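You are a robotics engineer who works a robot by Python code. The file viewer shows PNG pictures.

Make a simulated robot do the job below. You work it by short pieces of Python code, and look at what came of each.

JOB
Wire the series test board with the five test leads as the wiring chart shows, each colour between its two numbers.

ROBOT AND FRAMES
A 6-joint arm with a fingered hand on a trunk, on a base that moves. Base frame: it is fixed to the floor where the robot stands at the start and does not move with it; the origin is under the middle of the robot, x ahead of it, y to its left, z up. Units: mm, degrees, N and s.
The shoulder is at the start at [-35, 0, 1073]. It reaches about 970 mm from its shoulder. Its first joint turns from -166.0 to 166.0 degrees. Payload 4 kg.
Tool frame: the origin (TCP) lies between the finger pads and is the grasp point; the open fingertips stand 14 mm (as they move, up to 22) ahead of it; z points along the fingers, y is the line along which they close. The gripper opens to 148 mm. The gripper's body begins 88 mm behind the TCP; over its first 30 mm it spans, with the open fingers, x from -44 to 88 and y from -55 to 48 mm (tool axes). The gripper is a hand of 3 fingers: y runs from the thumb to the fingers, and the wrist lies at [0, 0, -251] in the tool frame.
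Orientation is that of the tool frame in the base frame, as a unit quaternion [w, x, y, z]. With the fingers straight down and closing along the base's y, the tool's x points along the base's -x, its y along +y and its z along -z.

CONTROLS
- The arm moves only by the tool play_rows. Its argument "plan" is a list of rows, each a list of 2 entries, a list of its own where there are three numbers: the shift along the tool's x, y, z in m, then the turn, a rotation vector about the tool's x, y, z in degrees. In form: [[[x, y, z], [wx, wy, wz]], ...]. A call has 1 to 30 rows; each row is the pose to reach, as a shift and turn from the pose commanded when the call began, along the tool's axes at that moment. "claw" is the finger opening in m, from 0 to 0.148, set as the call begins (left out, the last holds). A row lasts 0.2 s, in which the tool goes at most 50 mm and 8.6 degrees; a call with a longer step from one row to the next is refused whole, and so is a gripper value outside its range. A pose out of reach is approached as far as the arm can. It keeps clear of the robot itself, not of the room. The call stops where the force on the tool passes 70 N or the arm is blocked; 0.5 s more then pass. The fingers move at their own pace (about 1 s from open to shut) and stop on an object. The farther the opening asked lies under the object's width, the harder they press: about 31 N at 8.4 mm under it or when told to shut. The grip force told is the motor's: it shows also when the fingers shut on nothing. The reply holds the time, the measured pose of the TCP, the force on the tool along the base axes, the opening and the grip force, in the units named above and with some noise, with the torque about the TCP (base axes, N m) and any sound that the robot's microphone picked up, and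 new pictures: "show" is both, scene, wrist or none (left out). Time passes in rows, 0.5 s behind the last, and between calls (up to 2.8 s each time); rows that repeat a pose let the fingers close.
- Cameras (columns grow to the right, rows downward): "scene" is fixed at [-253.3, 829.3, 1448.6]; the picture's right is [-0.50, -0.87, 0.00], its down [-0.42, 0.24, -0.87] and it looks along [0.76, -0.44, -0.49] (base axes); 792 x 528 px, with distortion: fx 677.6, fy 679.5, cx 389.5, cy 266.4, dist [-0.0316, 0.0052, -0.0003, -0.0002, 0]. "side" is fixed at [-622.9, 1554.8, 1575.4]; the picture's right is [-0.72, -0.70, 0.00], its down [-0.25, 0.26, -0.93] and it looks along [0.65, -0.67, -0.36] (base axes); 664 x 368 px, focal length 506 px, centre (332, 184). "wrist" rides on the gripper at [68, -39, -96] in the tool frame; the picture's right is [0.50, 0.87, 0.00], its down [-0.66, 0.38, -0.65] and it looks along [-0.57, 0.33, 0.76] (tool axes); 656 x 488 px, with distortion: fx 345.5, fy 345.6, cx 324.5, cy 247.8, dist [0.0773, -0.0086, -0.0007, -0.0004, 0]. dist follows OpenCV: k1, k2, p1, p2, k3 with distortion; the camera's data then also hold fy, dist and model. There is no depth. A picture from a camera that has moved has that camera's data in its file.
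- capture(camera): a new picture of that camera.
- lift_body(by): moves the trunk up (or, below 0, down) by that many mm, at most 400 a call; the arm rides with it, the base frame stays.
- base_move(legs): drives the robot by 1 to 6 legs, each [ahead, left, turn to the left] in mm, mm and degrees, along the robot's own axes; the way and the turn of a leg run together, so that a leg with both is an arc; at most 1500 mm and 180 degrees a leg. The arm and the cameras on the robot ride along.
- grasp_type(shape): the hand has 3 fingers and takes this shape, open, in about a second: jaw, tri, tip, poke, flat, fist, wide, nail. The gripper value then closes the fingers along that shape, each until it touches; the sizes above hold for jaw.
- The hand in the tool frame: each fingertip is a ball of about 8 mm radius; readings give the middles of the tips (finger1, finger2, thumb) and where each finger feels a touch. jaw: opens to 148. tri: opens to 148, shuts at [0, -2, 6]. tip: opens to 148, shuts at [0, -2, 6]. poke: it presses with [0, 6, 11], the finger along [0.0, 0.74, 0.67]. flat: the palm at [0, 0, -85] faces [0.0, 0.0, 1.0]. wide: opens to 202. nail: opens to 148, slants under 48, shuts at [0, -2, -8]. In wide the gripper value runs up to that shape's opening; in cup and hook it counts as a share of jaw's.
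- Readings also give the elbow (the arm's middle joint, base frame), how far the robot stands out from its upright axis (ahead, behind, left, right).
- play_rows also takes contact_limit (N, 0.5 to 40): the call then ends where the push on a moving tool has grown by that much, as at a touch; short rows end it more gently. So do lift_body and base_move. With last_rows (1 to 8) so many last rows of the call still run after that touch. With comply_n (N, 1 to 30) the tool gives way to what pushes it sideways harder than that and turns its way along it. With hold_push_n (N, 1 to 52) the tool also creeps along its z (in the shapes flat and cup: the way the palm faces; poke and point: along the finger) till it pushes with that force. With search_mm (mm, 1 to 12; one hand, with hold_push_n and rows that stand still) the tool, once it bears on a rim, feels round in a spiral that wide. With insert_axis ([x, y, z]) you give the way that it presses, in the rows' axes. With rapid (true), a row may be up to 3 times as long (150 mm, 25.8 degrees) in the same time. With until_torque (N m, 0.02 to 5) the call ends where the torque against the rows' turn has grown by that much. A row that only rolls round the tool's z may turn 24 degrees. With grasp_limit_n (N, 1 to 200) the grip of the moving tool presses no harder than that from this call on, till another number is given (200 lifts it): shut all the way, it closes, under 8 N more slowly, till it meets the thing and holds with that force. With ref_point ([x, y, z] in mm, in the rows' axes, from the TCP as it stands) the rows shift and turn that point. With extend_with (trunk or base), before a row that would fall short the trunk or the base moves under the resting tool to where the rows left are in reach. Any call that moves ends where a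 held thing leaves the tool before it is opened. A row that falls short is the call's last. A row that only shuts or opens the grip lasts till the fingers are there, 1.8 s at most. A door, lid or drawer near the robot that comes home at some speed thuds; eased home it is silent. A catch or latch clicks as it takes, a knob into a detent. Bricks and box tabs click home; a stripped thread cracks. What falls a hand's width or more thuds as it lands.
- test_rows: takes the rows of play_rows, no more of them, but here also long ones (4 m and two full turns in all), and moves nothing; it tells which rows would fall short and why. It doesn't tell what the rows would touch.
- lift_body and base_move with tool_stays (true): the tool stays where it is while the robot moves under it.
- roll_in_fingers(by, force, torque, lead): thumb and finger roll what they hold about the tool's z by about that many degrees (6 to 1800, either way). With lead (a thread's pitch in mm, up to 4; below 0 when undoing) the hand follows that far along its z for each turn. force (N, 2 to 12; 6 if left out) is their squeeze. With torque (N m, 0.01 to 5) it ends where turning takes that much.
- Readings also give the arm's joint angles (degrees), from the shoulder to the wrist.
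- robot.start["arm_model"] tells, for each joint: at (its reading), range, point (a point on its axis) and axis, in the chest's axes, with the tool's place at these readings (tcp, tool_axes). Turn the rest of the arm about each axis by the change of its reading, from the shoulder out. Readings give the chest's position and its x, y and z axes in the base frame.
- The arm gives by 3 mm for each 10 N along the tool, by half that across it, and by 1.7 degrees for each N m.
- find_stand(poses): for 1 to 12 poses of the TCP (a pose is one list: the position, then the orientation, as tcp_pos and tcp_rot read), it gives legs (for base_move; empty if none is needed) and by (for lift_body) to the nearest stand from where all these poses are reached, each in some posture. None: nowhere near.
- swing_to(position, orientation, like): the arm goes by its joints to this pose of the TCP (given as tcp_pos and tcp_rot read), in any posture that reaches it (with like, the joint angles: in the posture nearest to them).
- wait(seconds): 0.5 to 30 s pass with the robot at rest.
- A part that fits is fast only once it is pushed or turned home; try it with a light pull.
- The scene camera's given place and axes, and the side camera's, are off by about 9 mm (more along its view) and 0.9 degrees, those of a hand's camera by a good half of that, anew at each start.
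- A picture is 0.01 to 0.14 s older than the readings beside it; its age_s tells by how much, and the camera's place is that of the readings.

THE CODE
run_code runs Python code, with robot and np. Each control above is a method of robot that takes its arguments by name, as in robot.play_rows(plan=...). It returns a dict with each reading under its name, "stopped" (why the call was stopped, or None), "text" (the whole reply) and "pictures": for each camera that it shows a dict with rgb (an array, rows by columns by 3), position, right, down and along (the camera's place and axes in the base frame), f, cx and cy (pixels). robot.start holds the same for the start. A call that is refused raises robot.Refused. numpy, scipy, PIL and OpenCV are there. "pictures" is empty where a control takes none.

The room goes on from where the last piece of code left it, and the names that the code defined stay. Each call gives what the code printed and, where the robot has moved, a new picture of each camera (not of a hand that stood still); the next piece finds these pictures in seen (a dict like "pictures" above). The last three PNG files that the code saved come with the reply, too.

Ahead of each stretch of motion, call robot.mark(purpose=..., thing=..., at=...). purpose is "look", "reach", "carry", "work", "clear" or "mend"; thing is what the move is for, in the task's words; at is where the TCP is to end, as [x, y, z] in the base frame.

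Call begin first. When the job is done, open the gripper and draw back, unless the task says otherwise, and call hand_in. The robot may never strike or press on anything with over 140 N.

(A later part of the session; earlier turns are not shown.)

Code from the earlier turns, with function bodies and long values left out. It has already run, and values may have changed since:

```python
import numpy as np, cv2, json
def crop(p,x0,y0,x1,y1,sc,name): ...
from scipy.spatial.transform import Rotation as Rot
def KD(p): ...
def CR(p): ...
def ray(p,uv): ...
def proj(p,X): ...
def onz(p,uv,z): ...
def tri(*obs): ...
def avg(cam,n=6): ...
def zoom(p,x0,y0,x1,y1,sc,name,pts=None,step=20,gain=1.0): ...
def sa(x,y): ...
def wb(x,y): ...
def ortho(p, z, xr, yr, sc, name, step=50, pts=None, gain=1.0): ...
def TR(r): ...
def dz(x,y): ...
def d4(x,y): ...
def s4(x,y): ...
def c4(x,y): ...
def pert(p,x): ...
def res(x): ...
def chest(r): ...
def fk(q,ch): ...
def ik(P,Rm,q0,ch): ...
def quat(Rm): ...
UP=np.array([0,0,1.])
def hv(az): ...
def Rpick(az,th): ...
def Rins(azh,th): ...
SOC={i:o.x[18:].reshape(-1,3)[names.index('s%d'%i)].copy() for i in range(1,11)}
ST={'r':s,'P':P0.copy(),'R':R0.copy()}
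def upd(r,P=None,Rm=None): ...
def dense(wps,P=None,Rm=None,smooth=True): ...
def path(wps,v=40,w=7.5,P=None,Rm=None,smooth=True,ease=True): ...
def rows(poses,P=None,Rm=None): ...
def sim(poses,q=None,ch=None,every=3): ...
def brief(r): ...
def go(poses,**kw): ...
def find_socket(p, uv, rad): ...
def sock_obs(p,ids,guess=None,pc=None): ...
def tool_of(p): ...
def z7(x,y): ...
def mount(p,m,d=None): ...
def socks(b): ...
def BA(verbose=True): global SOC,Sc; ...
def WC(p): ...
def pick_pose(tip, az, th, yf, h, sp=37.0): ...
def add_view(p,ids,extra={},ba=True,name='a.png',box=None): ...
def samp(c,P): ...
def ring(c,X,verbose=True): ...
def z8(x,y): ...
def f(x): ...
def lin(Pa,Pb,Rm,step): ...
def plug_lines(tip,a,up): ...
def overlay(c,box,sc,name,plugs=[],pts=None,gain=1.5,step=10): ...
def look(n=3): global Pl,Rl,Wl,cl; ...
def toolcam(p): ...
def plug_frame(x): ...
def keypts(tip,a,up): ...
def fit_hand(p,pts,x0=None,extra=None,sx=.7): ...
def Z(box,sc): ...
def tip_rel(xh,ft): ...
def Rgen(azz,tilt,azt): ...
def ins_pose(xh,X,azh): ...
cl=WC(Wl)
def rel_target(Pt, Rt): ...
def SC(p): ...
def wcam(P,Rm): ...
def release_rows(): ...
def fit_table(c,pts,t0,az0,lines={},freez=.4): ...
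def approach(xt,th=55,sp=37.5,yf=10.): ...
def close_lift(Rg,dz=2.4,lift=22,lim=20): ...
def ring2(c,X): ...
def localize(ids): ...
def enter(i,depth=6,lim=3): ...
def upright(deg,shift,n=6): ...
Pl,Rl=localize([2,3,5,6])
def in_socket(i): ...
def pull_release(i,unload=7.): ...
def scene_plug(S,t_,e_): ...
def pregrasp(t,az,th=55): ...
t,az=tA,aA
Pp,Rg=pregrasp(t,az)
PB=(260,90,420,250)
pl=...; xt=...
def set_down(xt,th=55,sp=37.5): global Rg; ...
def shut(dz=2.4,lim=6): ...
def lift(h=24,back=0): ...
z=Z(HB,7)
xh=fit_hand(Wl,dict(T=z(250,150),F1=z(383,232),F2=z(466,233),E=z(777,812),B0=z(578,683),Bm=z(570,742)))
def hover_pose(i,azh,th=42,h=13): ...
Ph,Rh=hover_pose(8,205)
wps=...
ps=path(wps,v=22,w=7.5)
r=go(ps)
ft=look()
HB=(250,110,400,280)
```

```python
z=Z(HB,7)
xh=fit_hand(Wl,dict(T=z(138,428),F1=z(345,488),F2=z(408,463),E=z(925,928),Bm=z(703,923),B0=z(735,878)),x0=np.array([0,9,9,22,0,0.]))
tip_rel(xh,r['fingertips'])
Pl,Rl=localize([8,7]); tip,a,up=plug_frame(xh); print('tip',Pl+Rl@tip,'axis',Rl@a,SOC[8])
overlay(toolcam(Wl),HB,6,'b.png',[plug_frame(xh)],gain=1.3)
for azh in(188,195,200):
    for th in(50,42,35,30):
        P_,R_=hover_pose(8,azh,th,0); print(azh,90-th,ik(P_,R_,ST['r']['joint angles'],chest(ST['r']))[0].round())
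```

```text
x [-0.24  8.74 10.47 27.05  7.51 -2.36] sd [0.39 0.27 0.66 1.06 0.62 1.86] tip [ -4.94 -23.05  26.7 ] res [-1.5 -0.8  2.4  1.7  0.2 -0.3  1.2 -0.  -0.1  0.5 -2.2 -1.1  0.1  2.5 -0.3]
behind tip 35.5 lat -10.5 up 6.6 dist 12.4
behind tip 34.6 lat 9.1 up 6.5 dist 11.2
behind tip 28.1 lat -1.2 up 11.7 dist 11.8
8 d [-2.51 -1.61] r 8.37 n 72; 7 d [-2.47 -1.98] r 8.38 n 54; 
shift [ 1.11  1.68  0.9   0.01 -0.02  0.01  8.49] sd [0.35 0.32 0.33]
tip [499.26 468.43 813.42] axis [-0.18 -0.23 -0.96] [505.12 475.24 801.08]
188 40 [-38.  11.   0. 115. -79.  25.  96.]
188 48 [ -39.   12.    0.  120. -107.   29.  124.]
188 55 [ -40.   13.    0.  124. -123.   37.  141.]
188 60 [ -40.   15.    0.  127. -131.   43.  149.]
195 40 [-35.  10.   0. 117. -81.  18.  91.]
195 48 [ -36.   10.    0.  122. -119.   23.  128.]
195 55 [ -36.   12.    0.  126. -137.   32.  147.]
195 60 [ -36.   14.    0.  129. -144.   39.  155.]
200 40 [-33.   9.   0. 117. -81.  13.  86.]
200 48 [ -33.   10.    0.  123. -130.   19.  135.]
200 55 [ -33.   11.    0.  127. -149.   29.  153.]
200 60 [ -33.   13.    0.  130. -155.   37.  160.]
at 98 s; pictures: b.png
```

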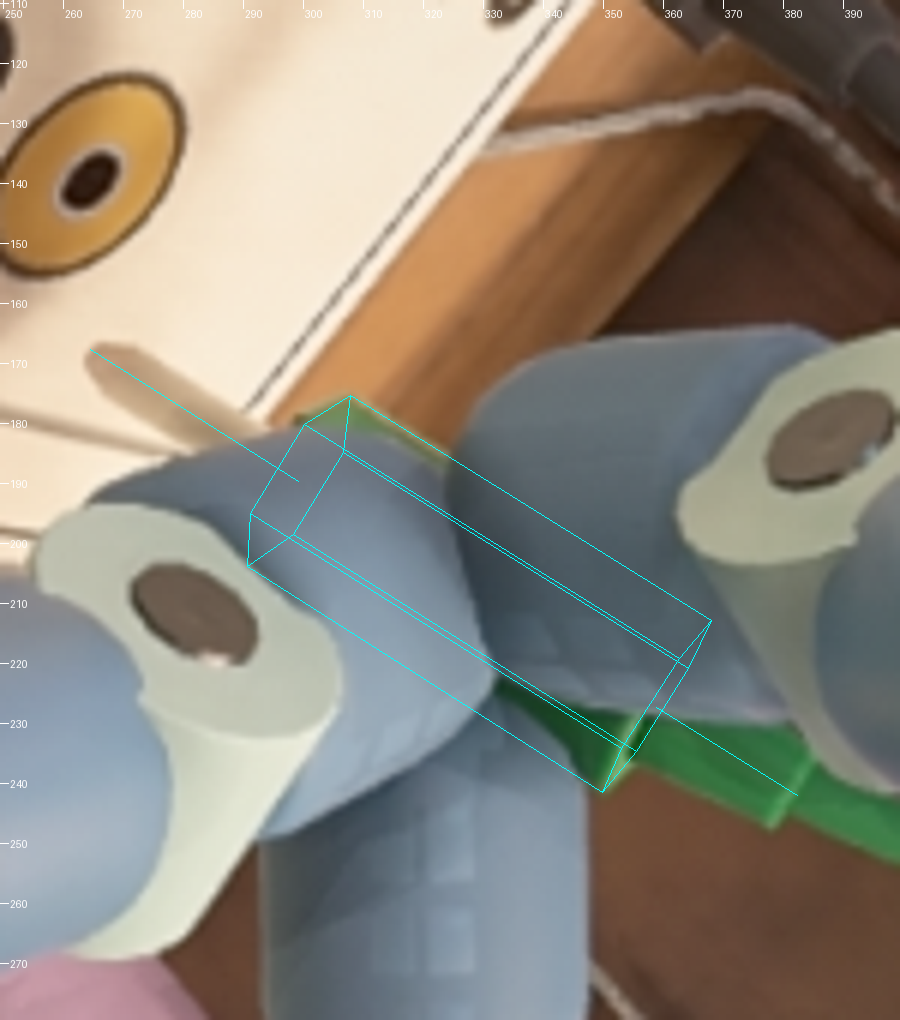

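```python
def aim(i,azh,h,under=6):
    Ph,Rh=ins_pose(xh,SOC[i]+[0,0,h],azh)
    Rh=Rot.from_rotvec(np.radians(under)*hv(azh-90)).as_matrix()@Rh; return SOC[i]+[0,0,h]-Rh@plug_frame(xh)[0],Rh
ST['P'],ST['R']=Pl.copy(),Rl
Ph,Rh=aim(8,200,5,7); print(Rh[:,2],Rh@a)
ps=path([(Ph,Rh)],v=6,w=3); sim(ps,every=2); print(robot.test_rows(plan=rows(ps))['text'])
r=go(ps)
ft=look(); overlay(toolcam(Wl),HB,7,'b.png',[plug_frame(xh)],gain=1.3)
Sx=avg('scene',3); zoom(Sx,310,320,410,420,9,'a.png',gain=1.2,step=10)
```

```text
[ 0.76  0.34 -0.56] [-0.11 -0.04 -0.99]
0 [493. 471. 848.] [ -31.    8.  123. -142.   14.  143.] dq4 el [ 130.  244. 1262.] wr [ 323.  392. 1014.] 
2 [494. 472. 845.] [ -31.    8.  125. -152.   19.  155.] dq7 el [ 133.  247. 1260.] wr [ 317.  390. 1002.] 
4 [496. 472. 842.] [ -31.   10.  127. -158.   24.  165.] dq4 el [ 138.  250. 1257.] wr [310. 388. 988.] 
6 [496. 473. 840.] [ -31.   10.  128. -160.   27.  169.] dq1 el [ 142.  253. 1255.] wr [306. 388. 980.] 
every row is in reach
fingertips at the last pose, as now bent (base frame): [[500.0, 482.0, 842.0], [507.0, 464.0, 840.0], [498.0, 472.0, 835.0]]
stopped None | time 99.7 | tcp_pos [497.0, 470.6, 840.7] | tcp_rot [0.225, 0.536, 0.701, 0.413] | ft_force [-0.4, -0.2, -0.1] | wrist_torque [-0.01, 0.02, 0.01] | width 4.6 | grip_force 6.4 | fingertips [[9.8, 3.9, 5.1], [-9.7, 5.8, 5.1], [-0.6, -3.7, 3.6]] | touch [None, [-5.4, 4.5, 10.8], None] | joint angles [-31.0, 10.2, 0.0, 127.3, -160.0, 26.9, 168.8] | joints allow a turn about the tool's z of [0.0, -340.0] | trunk travel left (down, up) [-76.0, 241.0] | robot x, y, heading [0.9, 197.0, -0.4] | chest position [-56.0, 199.2, 929.7]
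tool [495.99 472.44 840.49] cmd [496.28 472.69 840.49] tips [[498.9, 483.7, 842.1], [506.3, 465.6, 841.1], [496.8, 472.8, 835.4]]
at 100 s; pictures: scene, wrist, side, b.png, a.png
```

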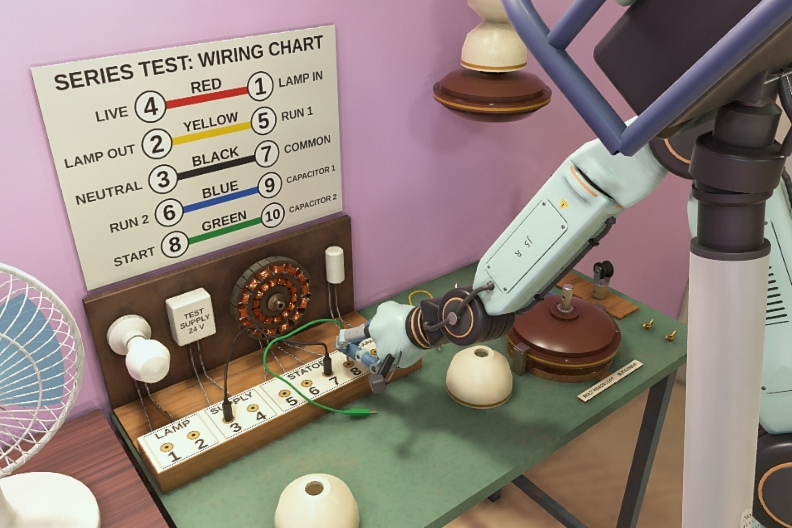

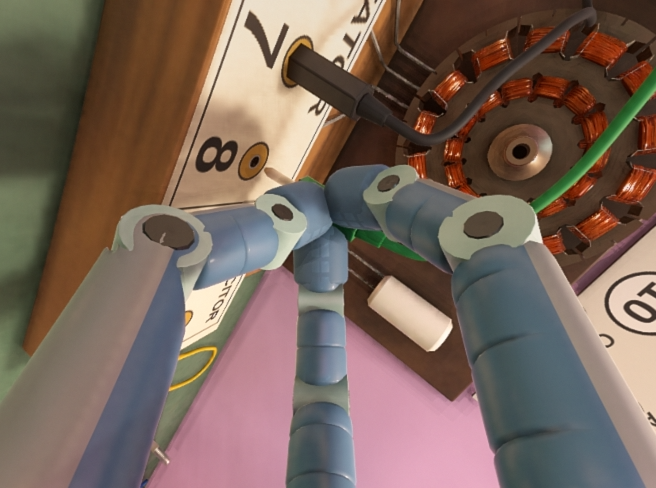

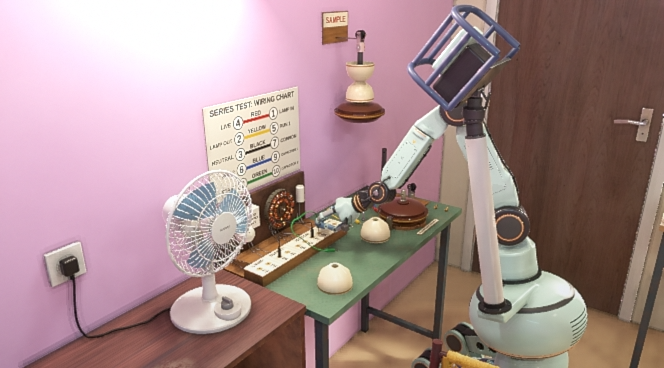

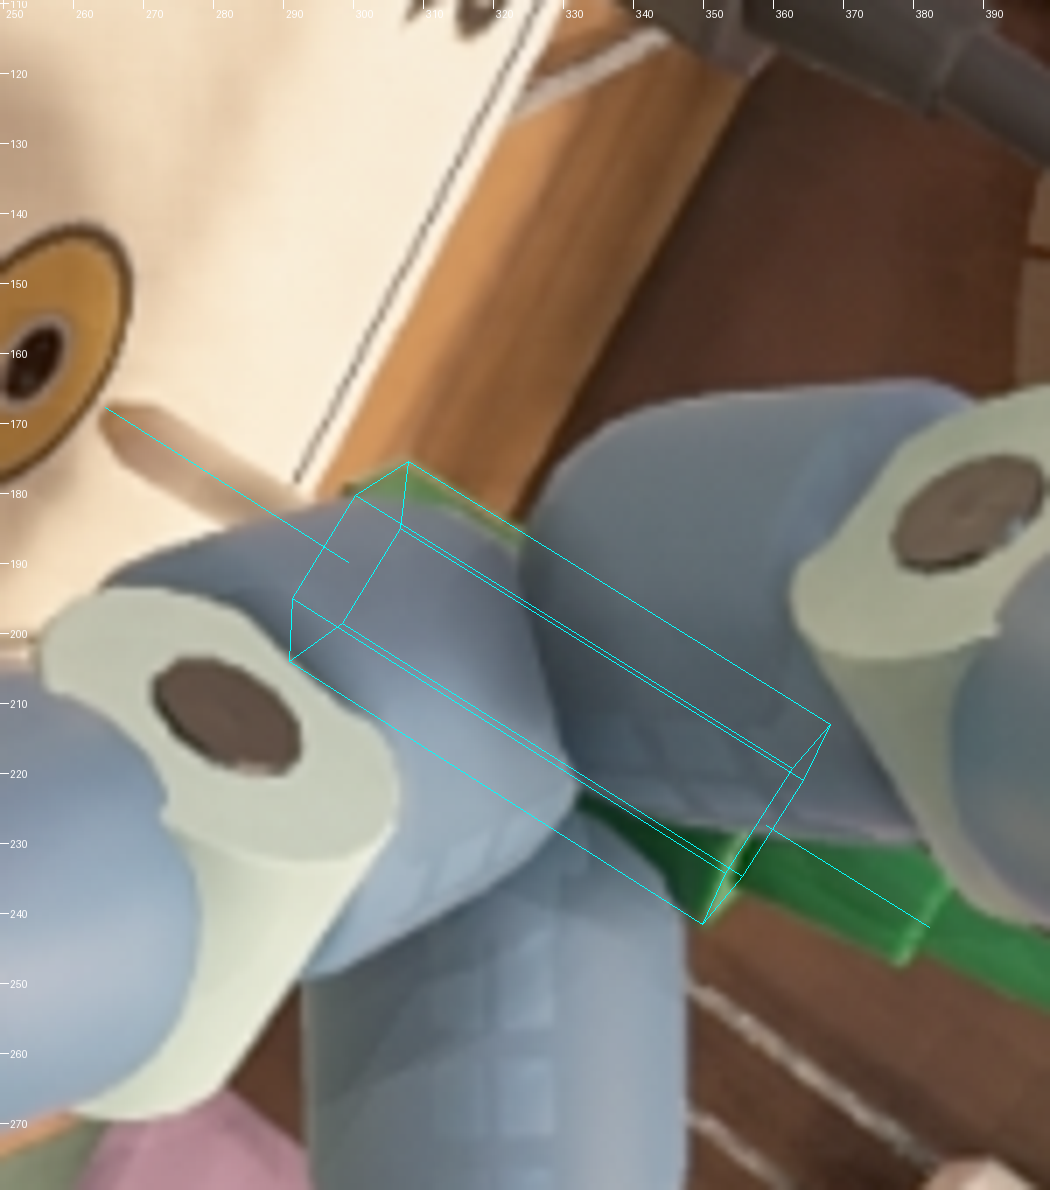

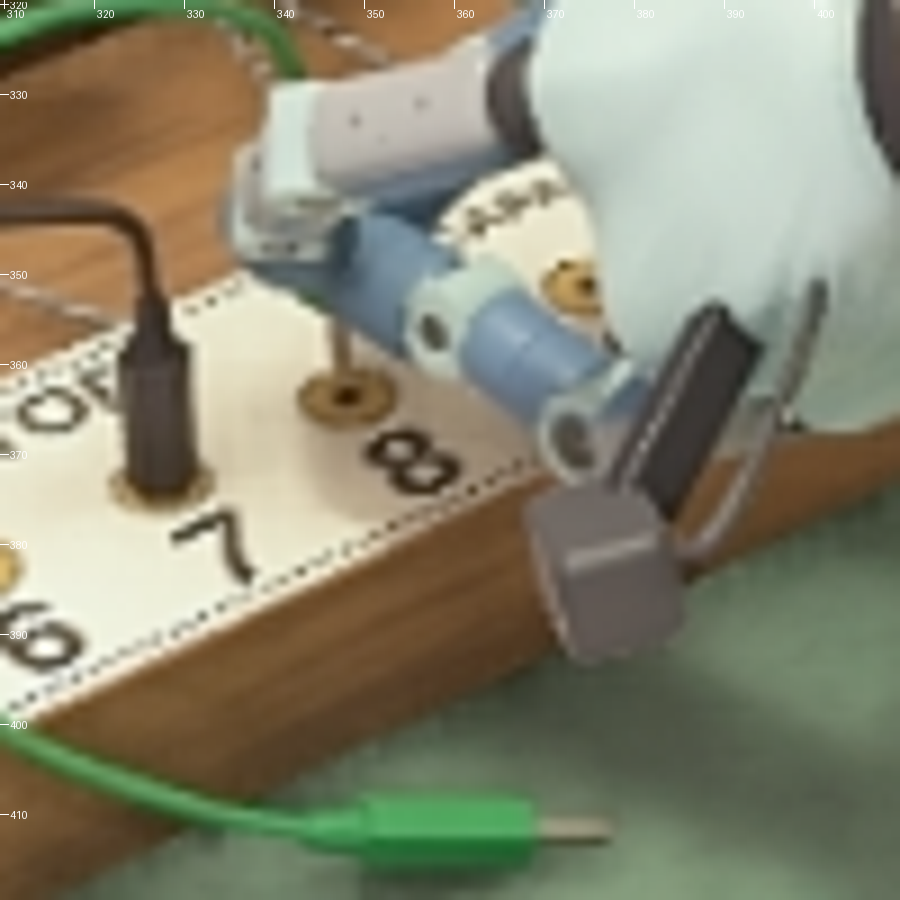

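```python
Pl,Rl=localize([8,7]); tip,a,up=plug_frame(xh); T=Pl+Rl@tip; print('tip',T,'axis',Rl@a,SOC[8], proj(SC(Sx),T))
ST['P'],ST['R']=Pl.copy(),Rl; Rt=Rl
print(robot.test_rows(plan=rows([(Pl-UP*12,Rl)]))['text'])
robot.mark(purpose='work',thing='green plug into socket 8',at=(Pl-UP*22).tolist())
r=enter(8,depth=5.5,lim=3)
ft=look(); overlay(toolcam(Wl),HB,7,'b.png',[plug_frame(xh)],gain=1.3)
```

```text
8 d [-1.14 -0.63] r 8.47 n 71; 7 d [-1.18 -0.6 ] r 8.47 n 55; 
shift [ 1.06  0.59  0.04  0.01 -0.01  0.    8.5 ] sd [0.33 0.29 0.3 ]
tip [505.82 475.59 806.11] axis [-0.12 -0.04 -0.99] [505.12 475.24 801.08] [347.43 360.74]
every row is in reach
fingertips at the last pose, as now bent (base frame): [[500.0, 482.0, 830.0], [508.0, 463.0, 828.0], [498.0, 472.0, 823.0]]
stopped None | time 102.2 | tcp_pos [496.4, 470.2, 830.2] | tcp_rot [0.226, 0.536, 0.7, 0.414] | ft_force [-0.3, 0.5, 2.7] | wrist_torque [-0.02, -0.02, -0.03] | width 4.2 | grip_force 5.9 | fingertips [[10.1, 4.8, 5.6], [-10.7, 6.1, 5.2], [-0.6, -3.7, 3.6]] | touch [None, [-4.7, 5.1, 10.5], None] | joint angles [-30.9, 11.5, 0.0, 127.9, -161.5, 28.6, 170.3] | joints allow a turn about the tool's z of [0.0, -340.0] | trunk travel left (down, up) [-76.0, 241.0] | robot x, y, heading [0.9, 197.0, -0.4] | chest position [-56.1, 199.0, 929.7]
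tool [494.68 470.71 830.47] cmd [496.34 472.69 830.  ] tips [[498.4, 482.5, 832.6], [505.5, 462.9, 831.2], [495.5, 471.1, 825.3]]
at 102 s; pictures: scene, wrist, side, b.png
```

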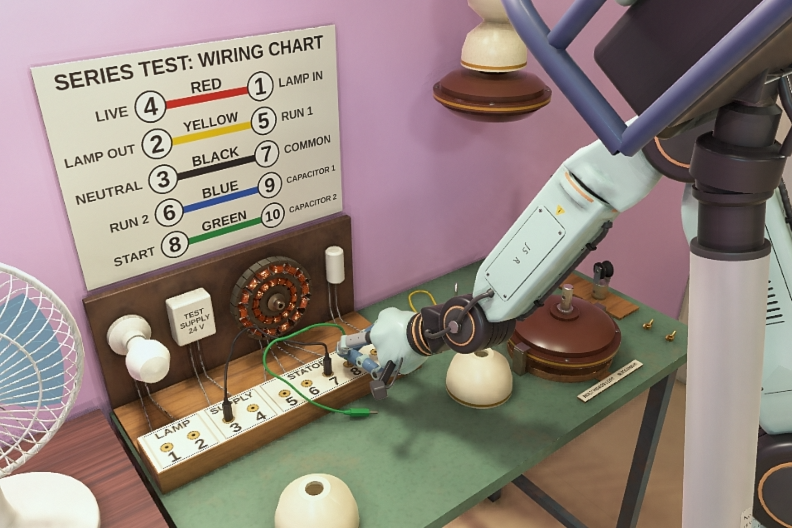

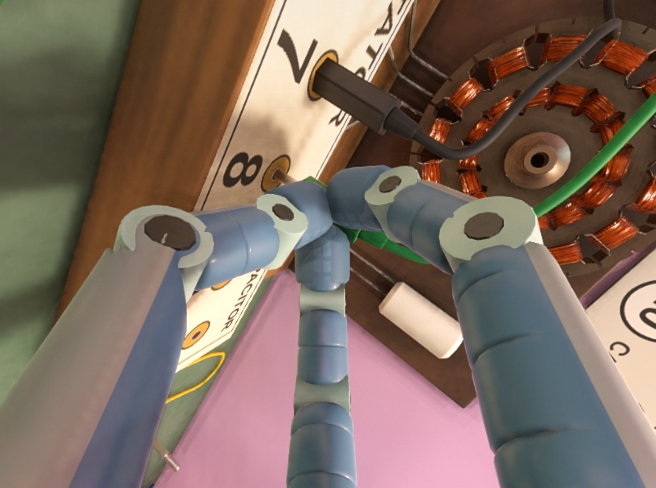

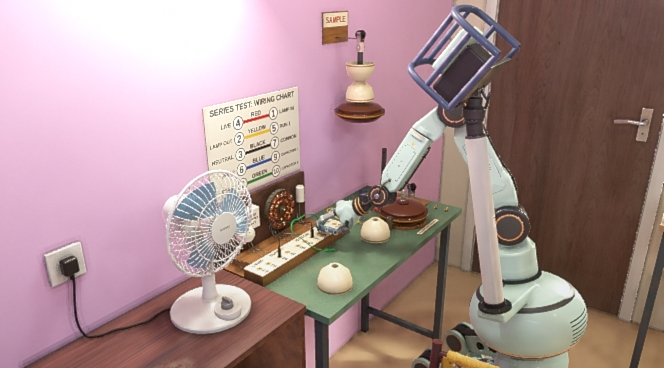

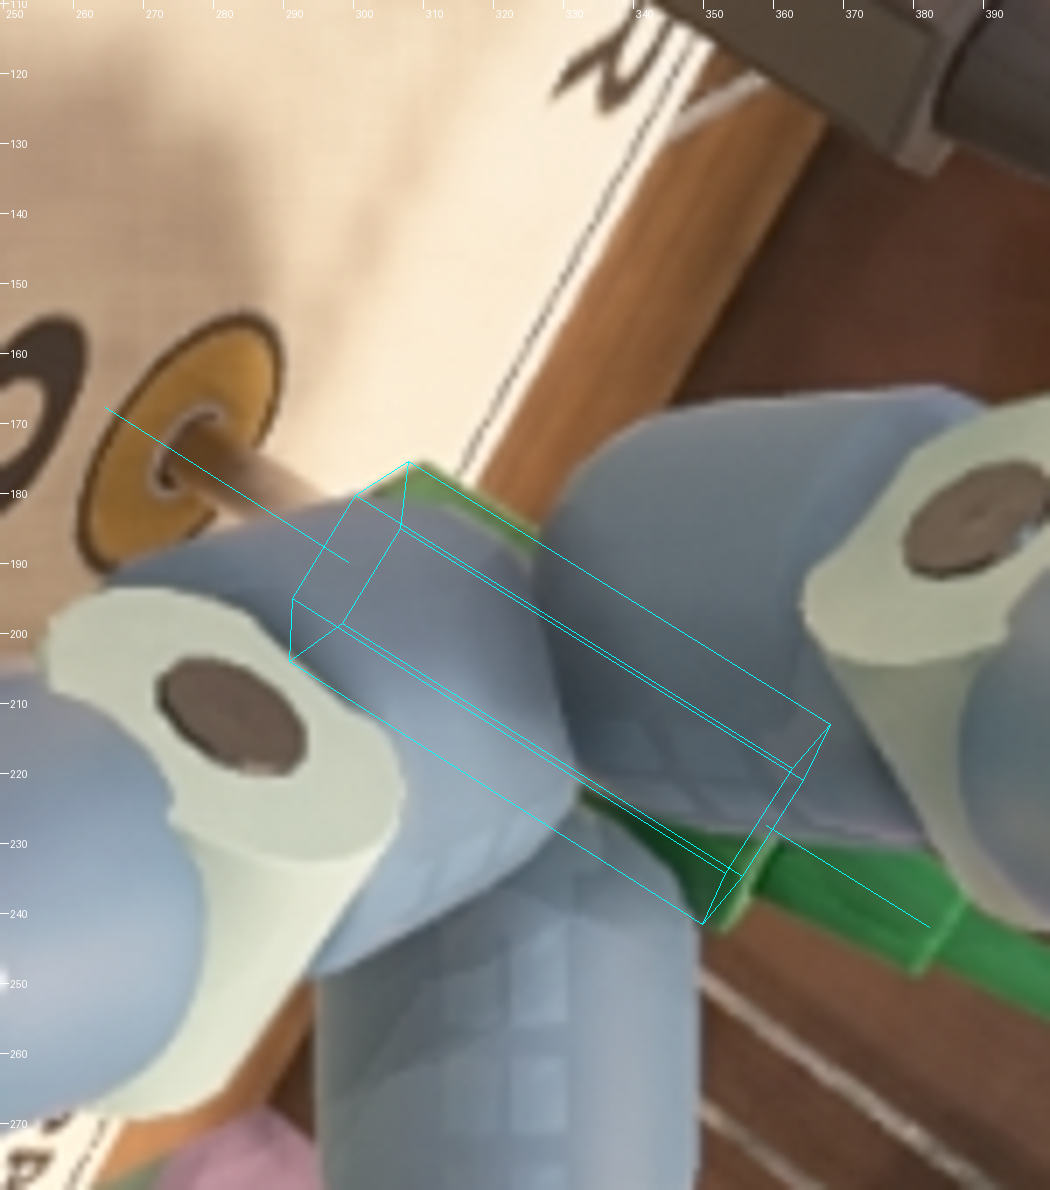

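```python
def straighten(i,azh,th=46,sink=.8,n=None):
    # ST is in the board's frame here
    global Rt
    P=ST['P'].copy(); Rm=ST['R']; piv=xh[:3]; C=P+Rm@piv; C1=np.r_[SOC[i][:2],C[2]-sink]; R1=Rins(azh,th)
    rv=Rot.from_matrix(R1@Rm.T).as_rotvec(); n=n or max(3,int(np.ceil(np.degrees(np.linalg.norm(rv))/3))); ps=[]
    for k in range(1,n+1):
        f=k/n; Rk=Rot.from_rotvec(rv*f).as_matrix()@Rm; ps.append((C+(C1-C)*min(1,1.6*f)-Rk@piv,Rk))
    Rt=R1; print('shift',C1-C,'turn',np.degrees(np.linalg.norm(rv))); return ps
ps=straighten(8,197); sim(ps,every=2)
r=go(ps)
ft=look(); overlay(toolcam(Wl),HB,7,'b.png',[],gain=1.3)
```

```text
shift [-4.18 -1.53 -0.8 ] turn 13.992507505732062
0 [495. 472. 830.] [ -32.   11.  127. -155.   25.  163.] dq7 el [ 145.  256. 1253.] wr [309. 393. 979.] 
2 [492. 471. 831.] [ -33.   10.  124. -135.   20.  143.] dq11 el [ 140.  255. 1256.] wr [316. 406. 996.] 
4 [492. 471. 832.] [ -35.   10.  120. -107.   18.  115.] dq15 el [ 138.  258. 1256.] wr [ 326.  421. 1012.] 
stopped stopped in row 4: the held thing left the tool; the commanded pose is now the measured one | time 103.4 | tcp_pos [494.2, 467.8, 830.3] | tcp_rot [0.228, 0.544, 0.721, 0.364] | ft_force [0.1, 0.1, 0.6] | wrist_torque [-0.01, 0.0, -0.01] | width 5.0 | grip_force 6.3 | fingertips [[10.1, 4.8, 5.6], [-9.8, 4.9, 5.3], [-0.6, -3.7, 3.6]] | touch [None, [-5.0, 5.2, 9.1], None] | joint angles [-32.6, 10.4, 0.0, 125.1, -143.2, 21.9, 151.6] | joints allow a turn about the tool's z of [20.0, -320.0] | trunk travel left (down, up) [-76.0, 241.0] | robot x, y, heading [0.9, 197.0, -0.4] | chest position [-56.0, 199.1, 929.7] | stopped in row 4 the held thing left the tool; the commanded pose is now the measured one
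tool [492.82 469.15 830.9 ] cmd [494.2 467.8 830.3] tips [[496.8, 481.0, 831.7], [502.7, 462.0, 830.7], [493.3, 469.0, 825.7]]
at 104 s; pictures: scene, wrist, side, b.png
```

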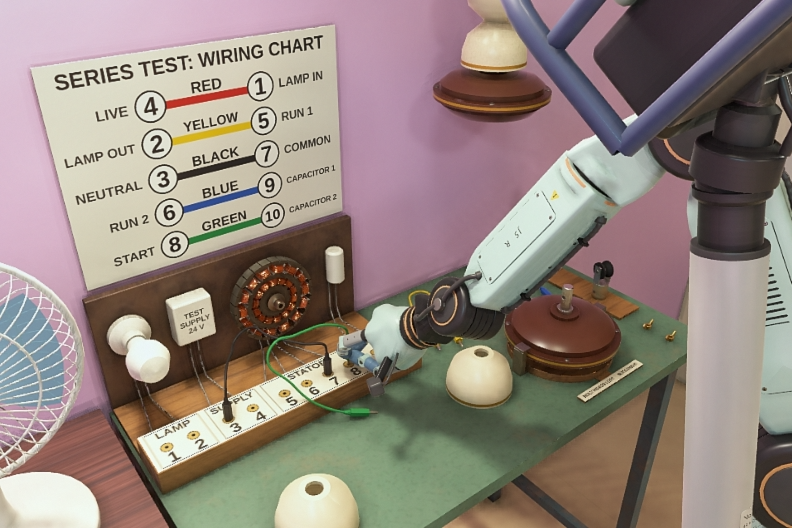

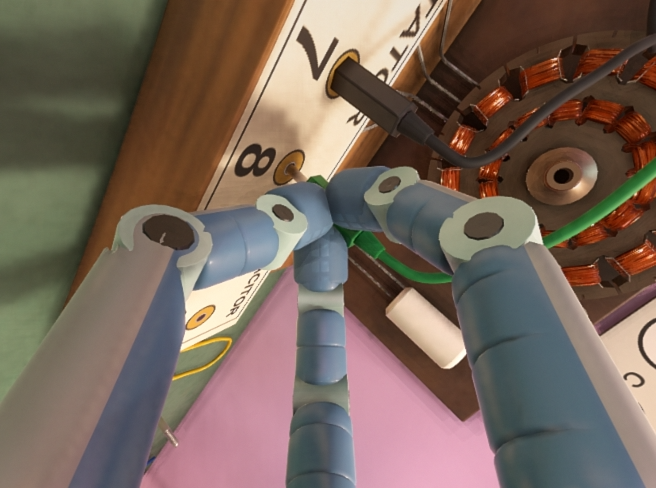

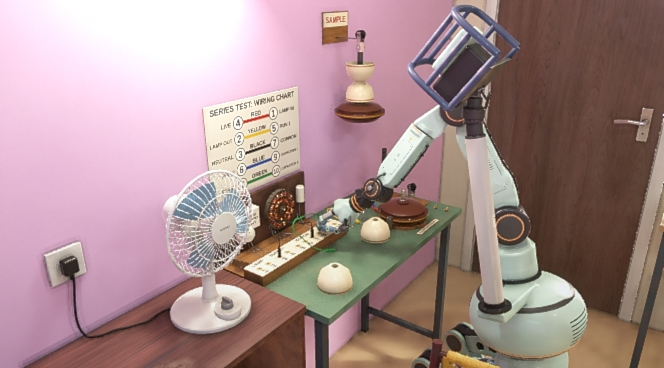

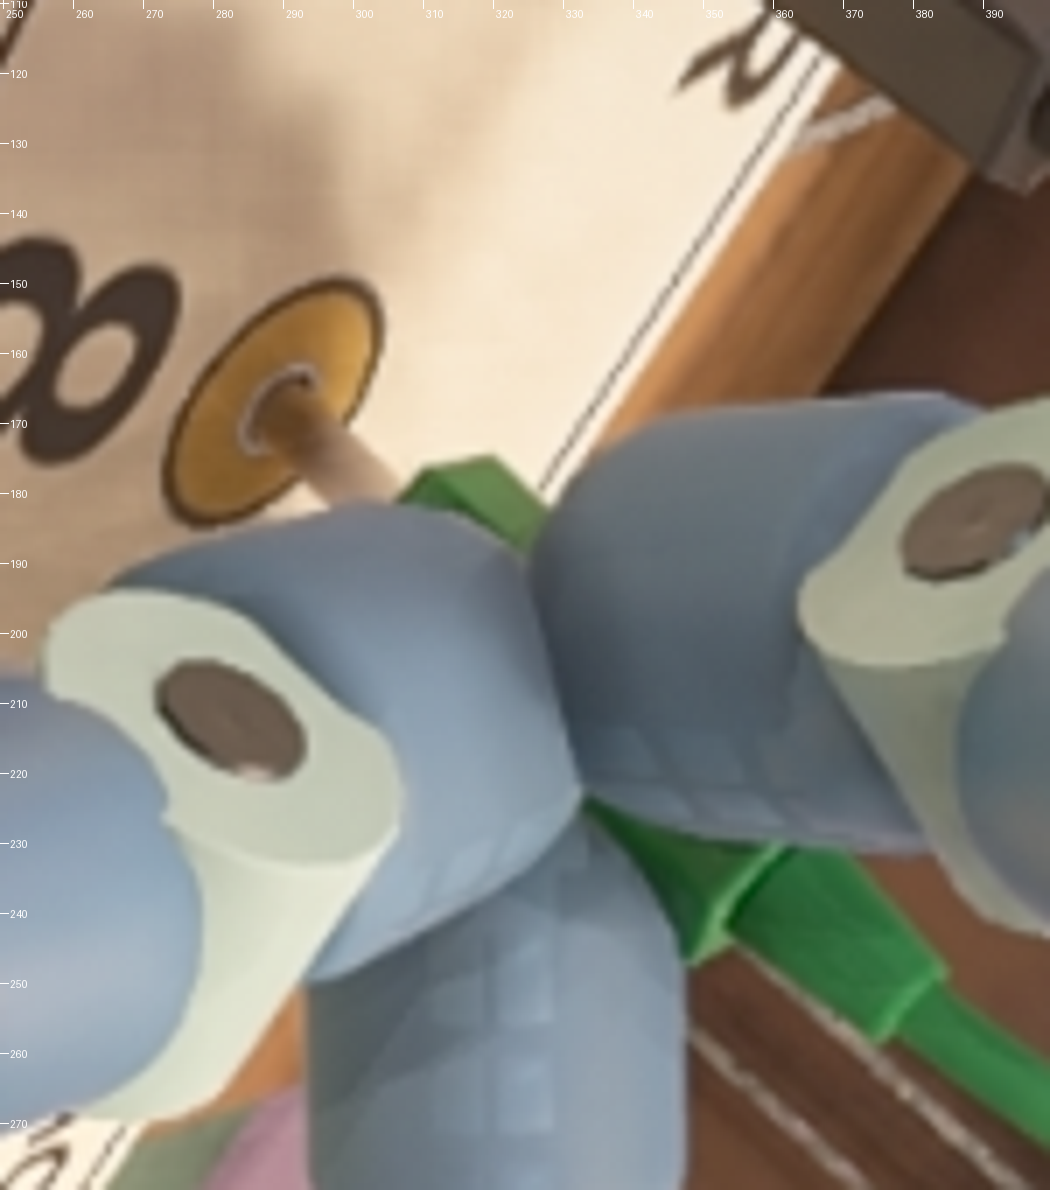

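```python
z=Z(HB,7)
Pl,Rl=localize([8,7,10])
xh=fit_hand(Wl,dict(F1=z(426,468),F2=z(493,455),E=z(913,1005),B0=z(722,912),Bm=z(690,965)),extra=in_socket(8),sx=1.0,x0=np.array([0,9,9,38,0,0.]))
tip_rel(xh,r['fingertips']); tip,a,up=plug_frame(xh); print('tip',Pl+Rl@tip,'axis',Rl@a,SOC[8])
ST['P'],ST['R']=Pl.copy(),Rl
ps=straighten(8,197,th=45,sink=1.5,n=3)
```

```text
8 d [ 0.51 -1.57] r 8.58 n 66; 7 d [ 0.34 -1.22] r 8.55 n 55; 10 d [ 0.82 -1.91] r 8.62 n 52; 
shift [ 0.25  1.56 -0.17  0.01  0.08 -0.11  8.53] sd [0.27 0.29 0.32]
x [-0.69 10.41  9.6  36.68  0.65 -1.59] sd [0.45 0.31 0.72 1.35 0.86 1.89] tip [ -1.1  -18.45  31.1 ] res [ 1.2  1.6  0.5  0.4 -0.  -0.1 -1.4 -0.8  0.1 -1.3 -0.4  0.2 -0.2 -1.2 -0.1]
behind tip 34.0 lat -11.0 up 6.3 dist 12.6
behind tip 34.0 lat 8.9 up 7.0 dist 11.3
behind tip 28.3 lat -0.5 up 13.2 dist 13.2
tip [504.36 475.35 796.57] axis [-0.06  0.04 -1.  ] [505.12 475.24 801.08]
shift [-1.47  1.26 -1.5 ] turn 6.792364562701274
at 104 s; pictures: none, as the robot has not moved
```

```python
def press(ps0,depth_left,extra=5.5,lim=16):
    P=ps0[-1][0] if ps0 else ST['P'].copy()
    return go(ps0+lin(P,P-UP*(depth_left+extra),Rt,1.0),claw=0.0,grasp_limit_n=20,contact_limit=lim)
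r=press(ps,10.4,extra=5.5)
ft=look(); overlay(toolcam(Wl),HB,6,'b.png',[],gain=1.5)
```

```text
stopped None | time 107.6 | tcp_pos [493.8, 469.8, 818.1] | tcp_rot [0.23, 0.549, 0.741, 0.312] | ft_force [2.7, 0.9, 7.5] | wrist_torque [0.05, -0.12, 0.02] | width 4.3 | grip_force 19.6 | fingertips [[8.1, 4.2, 4.2], [-9.2, 4.4, 4.9], [0.0, -1.1, 1.8]] | touch [[5.1, 6.6, 9.1], [-5.8, 6.1, 8.1], None] | joint angles [-34.2, 11.9, 0.0, 121.4, -119.6, 19.3, 127.4] | joints allow a turn about the tool's z of [40.0, -300.0] | trunk travel left (down, up) [-76.0, 241.0] | robot x, y, heading [0.9, 197.0, -0.4] | chest position [-56.3, 198.9, 929.7] | heard snap
tool [492.68 470.17 818.34] cmd [493.8 469.8 818.1] tips [[496.0, 479.7, 818.4], [501.7, 463.3, 818.0], [493.2, 470.3, 816.3]]
at 108 s; pictures: scene, wrist, side, b.png
```

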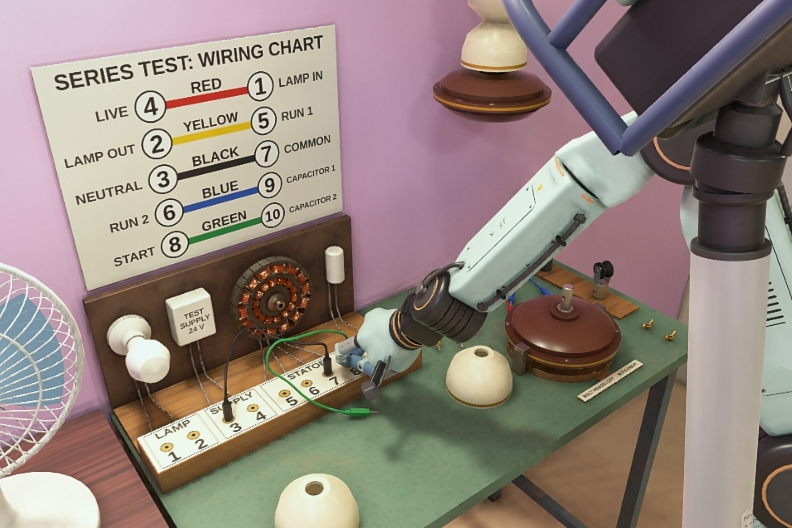

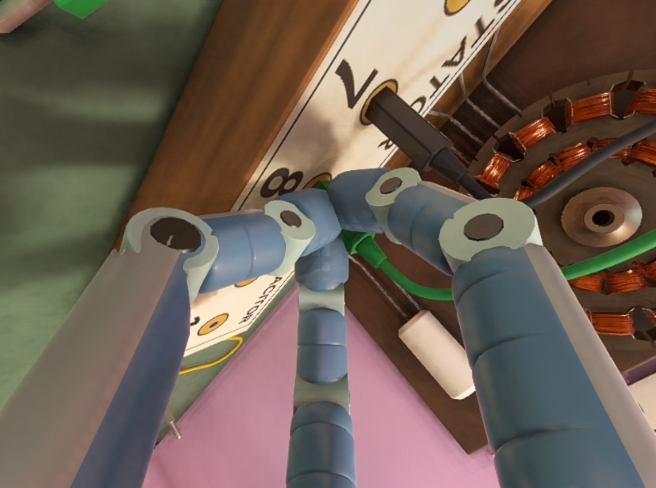

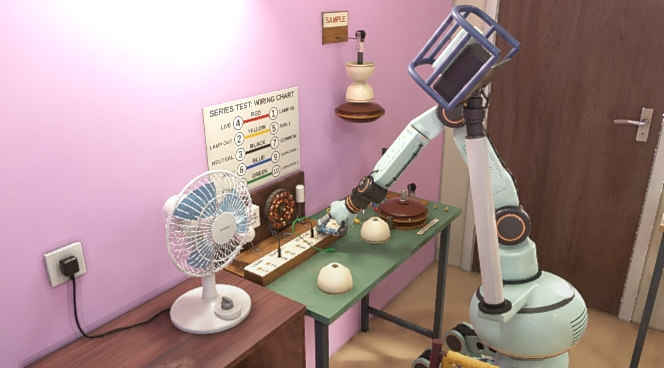

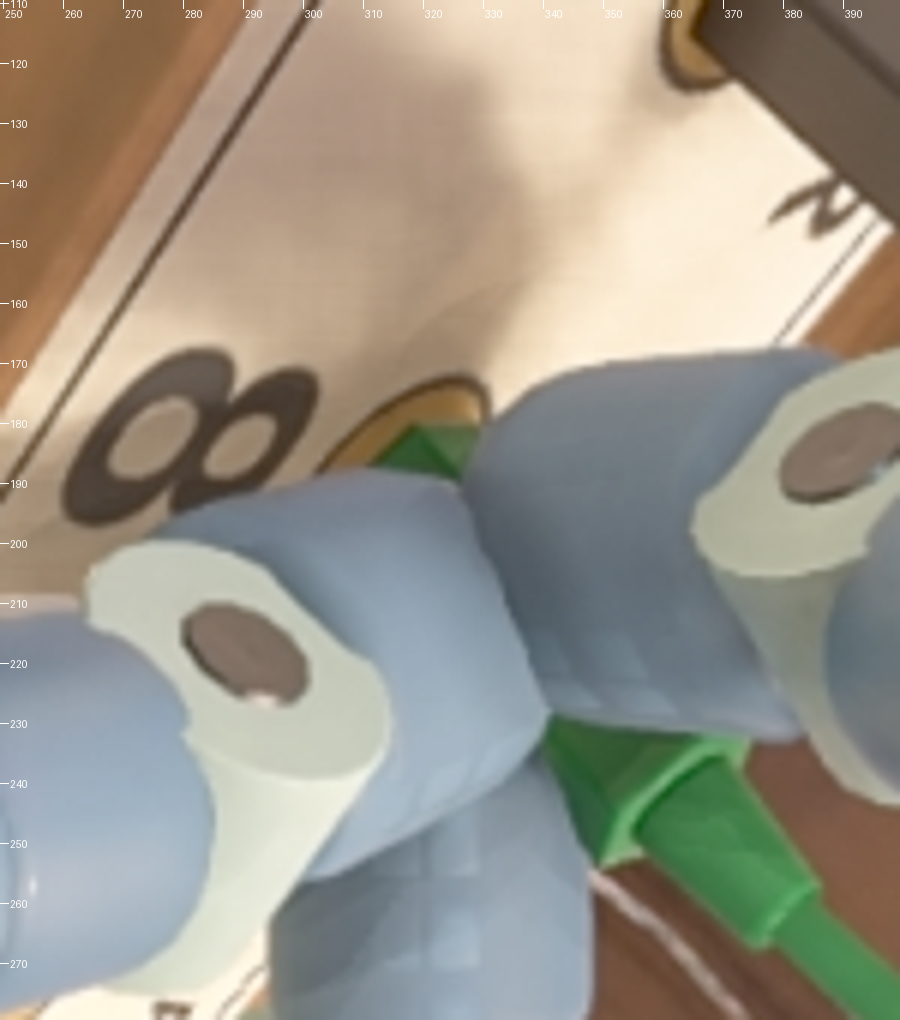

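```python
Pk,Rk_=ST['P'].copy(),ST['R']
Pl,Rl=localize([7,10,8,6])
def gap(i,uv):
    c=wcam(Pl,Rl); o,d=ray(c,uv); q=(o-SOC[i])[:2]; A=d[:2]@d[:2];B=2*q@d[:2];C=q@q-6.33**2; D=max(B*B-4*A*C,0)
    return (o+d*(-B-np.sqrt(D))/(2*A))[2]-SOC[i][2]
z=Z(HB,6); print('gap',gap(8,z(413,422)),'rear',gap(8,z(612,812))-27.15)
Sx=avg('scene',3); SB=(250,320,400,430); zoom(Sx,*SB,8,'a.png',gain=1.2,step=10)
```

```text
7 d [ 0.36 -1.8 ] r 8.48 n 54; 10 d [ 0.41 -1.65] r 8.59 n 54; 8 d [ 0.78 -2.94] r 9.41 n 32; 6 d [ 0.18 -1.87] r 8.55 n 22; 
shift [-0.28  2.24 -0.06 -0.06 -0.01 -0.15  8.54] sd [0.25 0.31 0.25]
gap 0.9398608980054632 rear 1.0273637021923392
at 108 s; pictures: a.png
```

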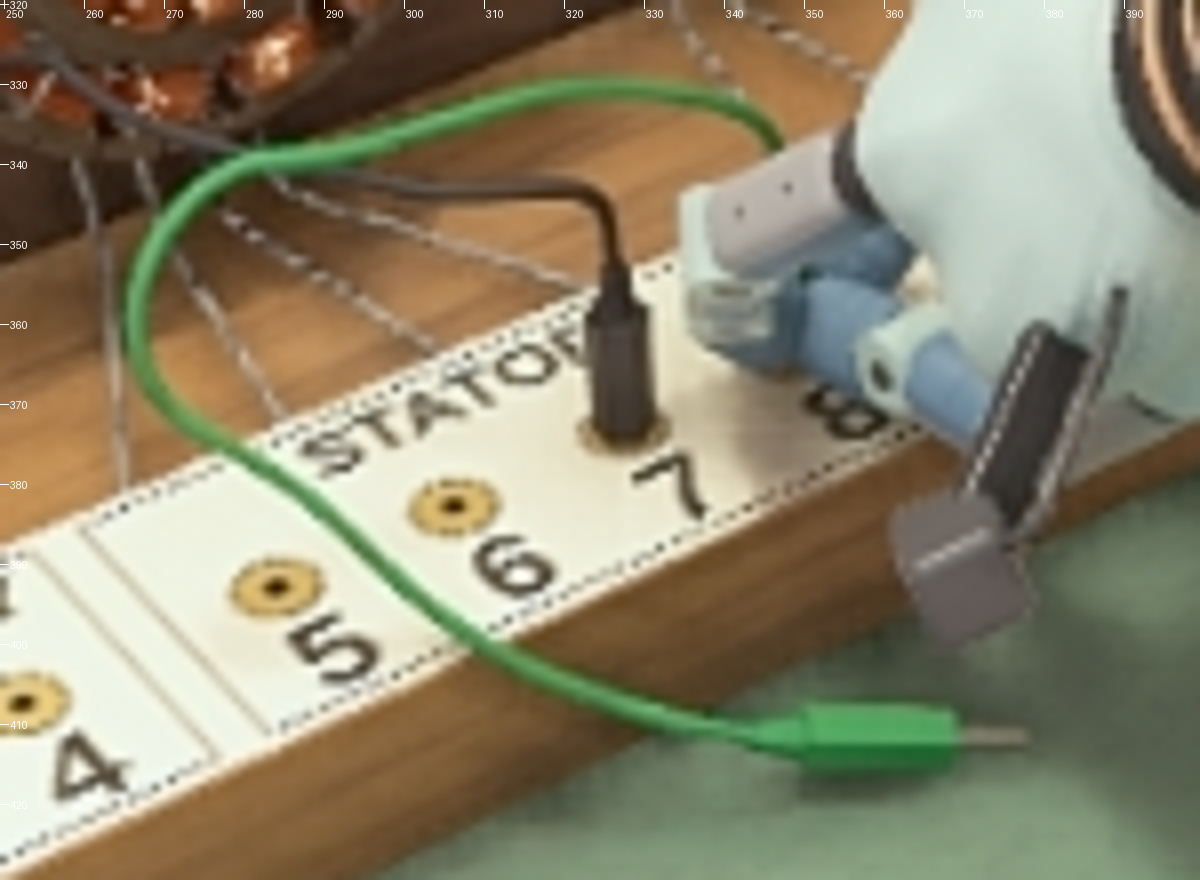

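```python
ST['P'],ST['R']=Pk,Rt
r=go(lin(Pk,Pk-UP*3,Rt,1.0))
r=pull_release(8,unload=8.5)
ft=look(); zoom(Wl,220,60,460,300,3,'b.png',gain=1.5)
Sx=avg('scene',3); zoom(Sx,*SB,8,'a.png',gain=1.2,step=10)
```

```text
stopped None | time 108.3 | tcp_pos [493.9, 468.6, 816.5] | tcp_rot [0.229, 0.549, 0.741, 0.312] | ft_force [0.6, 0.0, 12.0] | wrist_torque [0.04, -0.17, 0.01] | width 4.3 | grip_force 20.0 | fingertips [[8.1, 4.2, 4.2], [-9.2, 4.4, 4.9], [0.0, -1.1, 1.8]] | touch [[5.7, 6.1, 9.0], [-5.0, 6.5, 7.6], None] | joint angles [-34.1, 12.2, 0.0, 121.5, -120.7, 19.5, 128.5] | joints allow a turn about the tool's z of [40.0, -300.0] | trunk travel left (down, up) [-76.0, 241.0] | robot x, y, heading [0.9, 197.0, -0.4] | chest position [-56.6, 198.8, 929.8]
stopped None | time 109.4 | tcp_pos [492.9, 470.7, 818.3] | tcp_rot [0.227, 0.55, 0.742, 0.309] | ft_force [4.6, 1.6, -0.3] | wrist_torque [0.03, 0.04, 0.01] | width 4.2 | grip_force 19.5 | fingertips [[8.8, 4.0, 4.4], [-9.7, 4.5, 5.1], [0.0, -1.1, 1.8]] | touch [[4.6, 5.3, 9.6], None, None] | joint angles [-34.1, 11.8, 0.0, 121.2, -117.8, 18.8, 125.6] | joints allow a turn about the tool's z of [50.0, -300.0] | trunk travel left (down, up) [-76.0, 241.0] | robot x, y, heading [0.9, 197.0, -0.4] | chest position [-55.3, 197.4, 927.9]
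stopped None | time 110.9 | tcp_pos [467.2, 462.4, 846.3] | tcp_rot [0.227, 0.549, 0.743, 0.309] | ft_force [-0.4, -0.3, -1.4] | wrist_torque [0.04, 0.03, 0.0] | width 8.7 | grip_force 0.2 | fingertips [[10.5, 5.9, 5.6], [-10.1, 6.4, 6.2], [-0.5, -12.9, 6.0]] | joint angles [-35.9, 5.9, 0.0, 125.1, -109.9, 19.2, 118.4] | joints allow a turn about the tool's z of [50.0, -290.0] | trunk travel left (down, up) [-76.0, 241.0] | robot x, y, heading [0.9, 197.0, -0.4] | chest position [-55.7, 197.3, 927.9]
tool [466.83 462.21 844.49] cmd [468.04 463.1  843.3 ] tips [[471.5, 474.6, 844.7], [478.3, 455.2, 844.7], [462.4, 460.3, 831.1]]
at 111 s; pictures: scene, wrist, side, b.png, a.png
```

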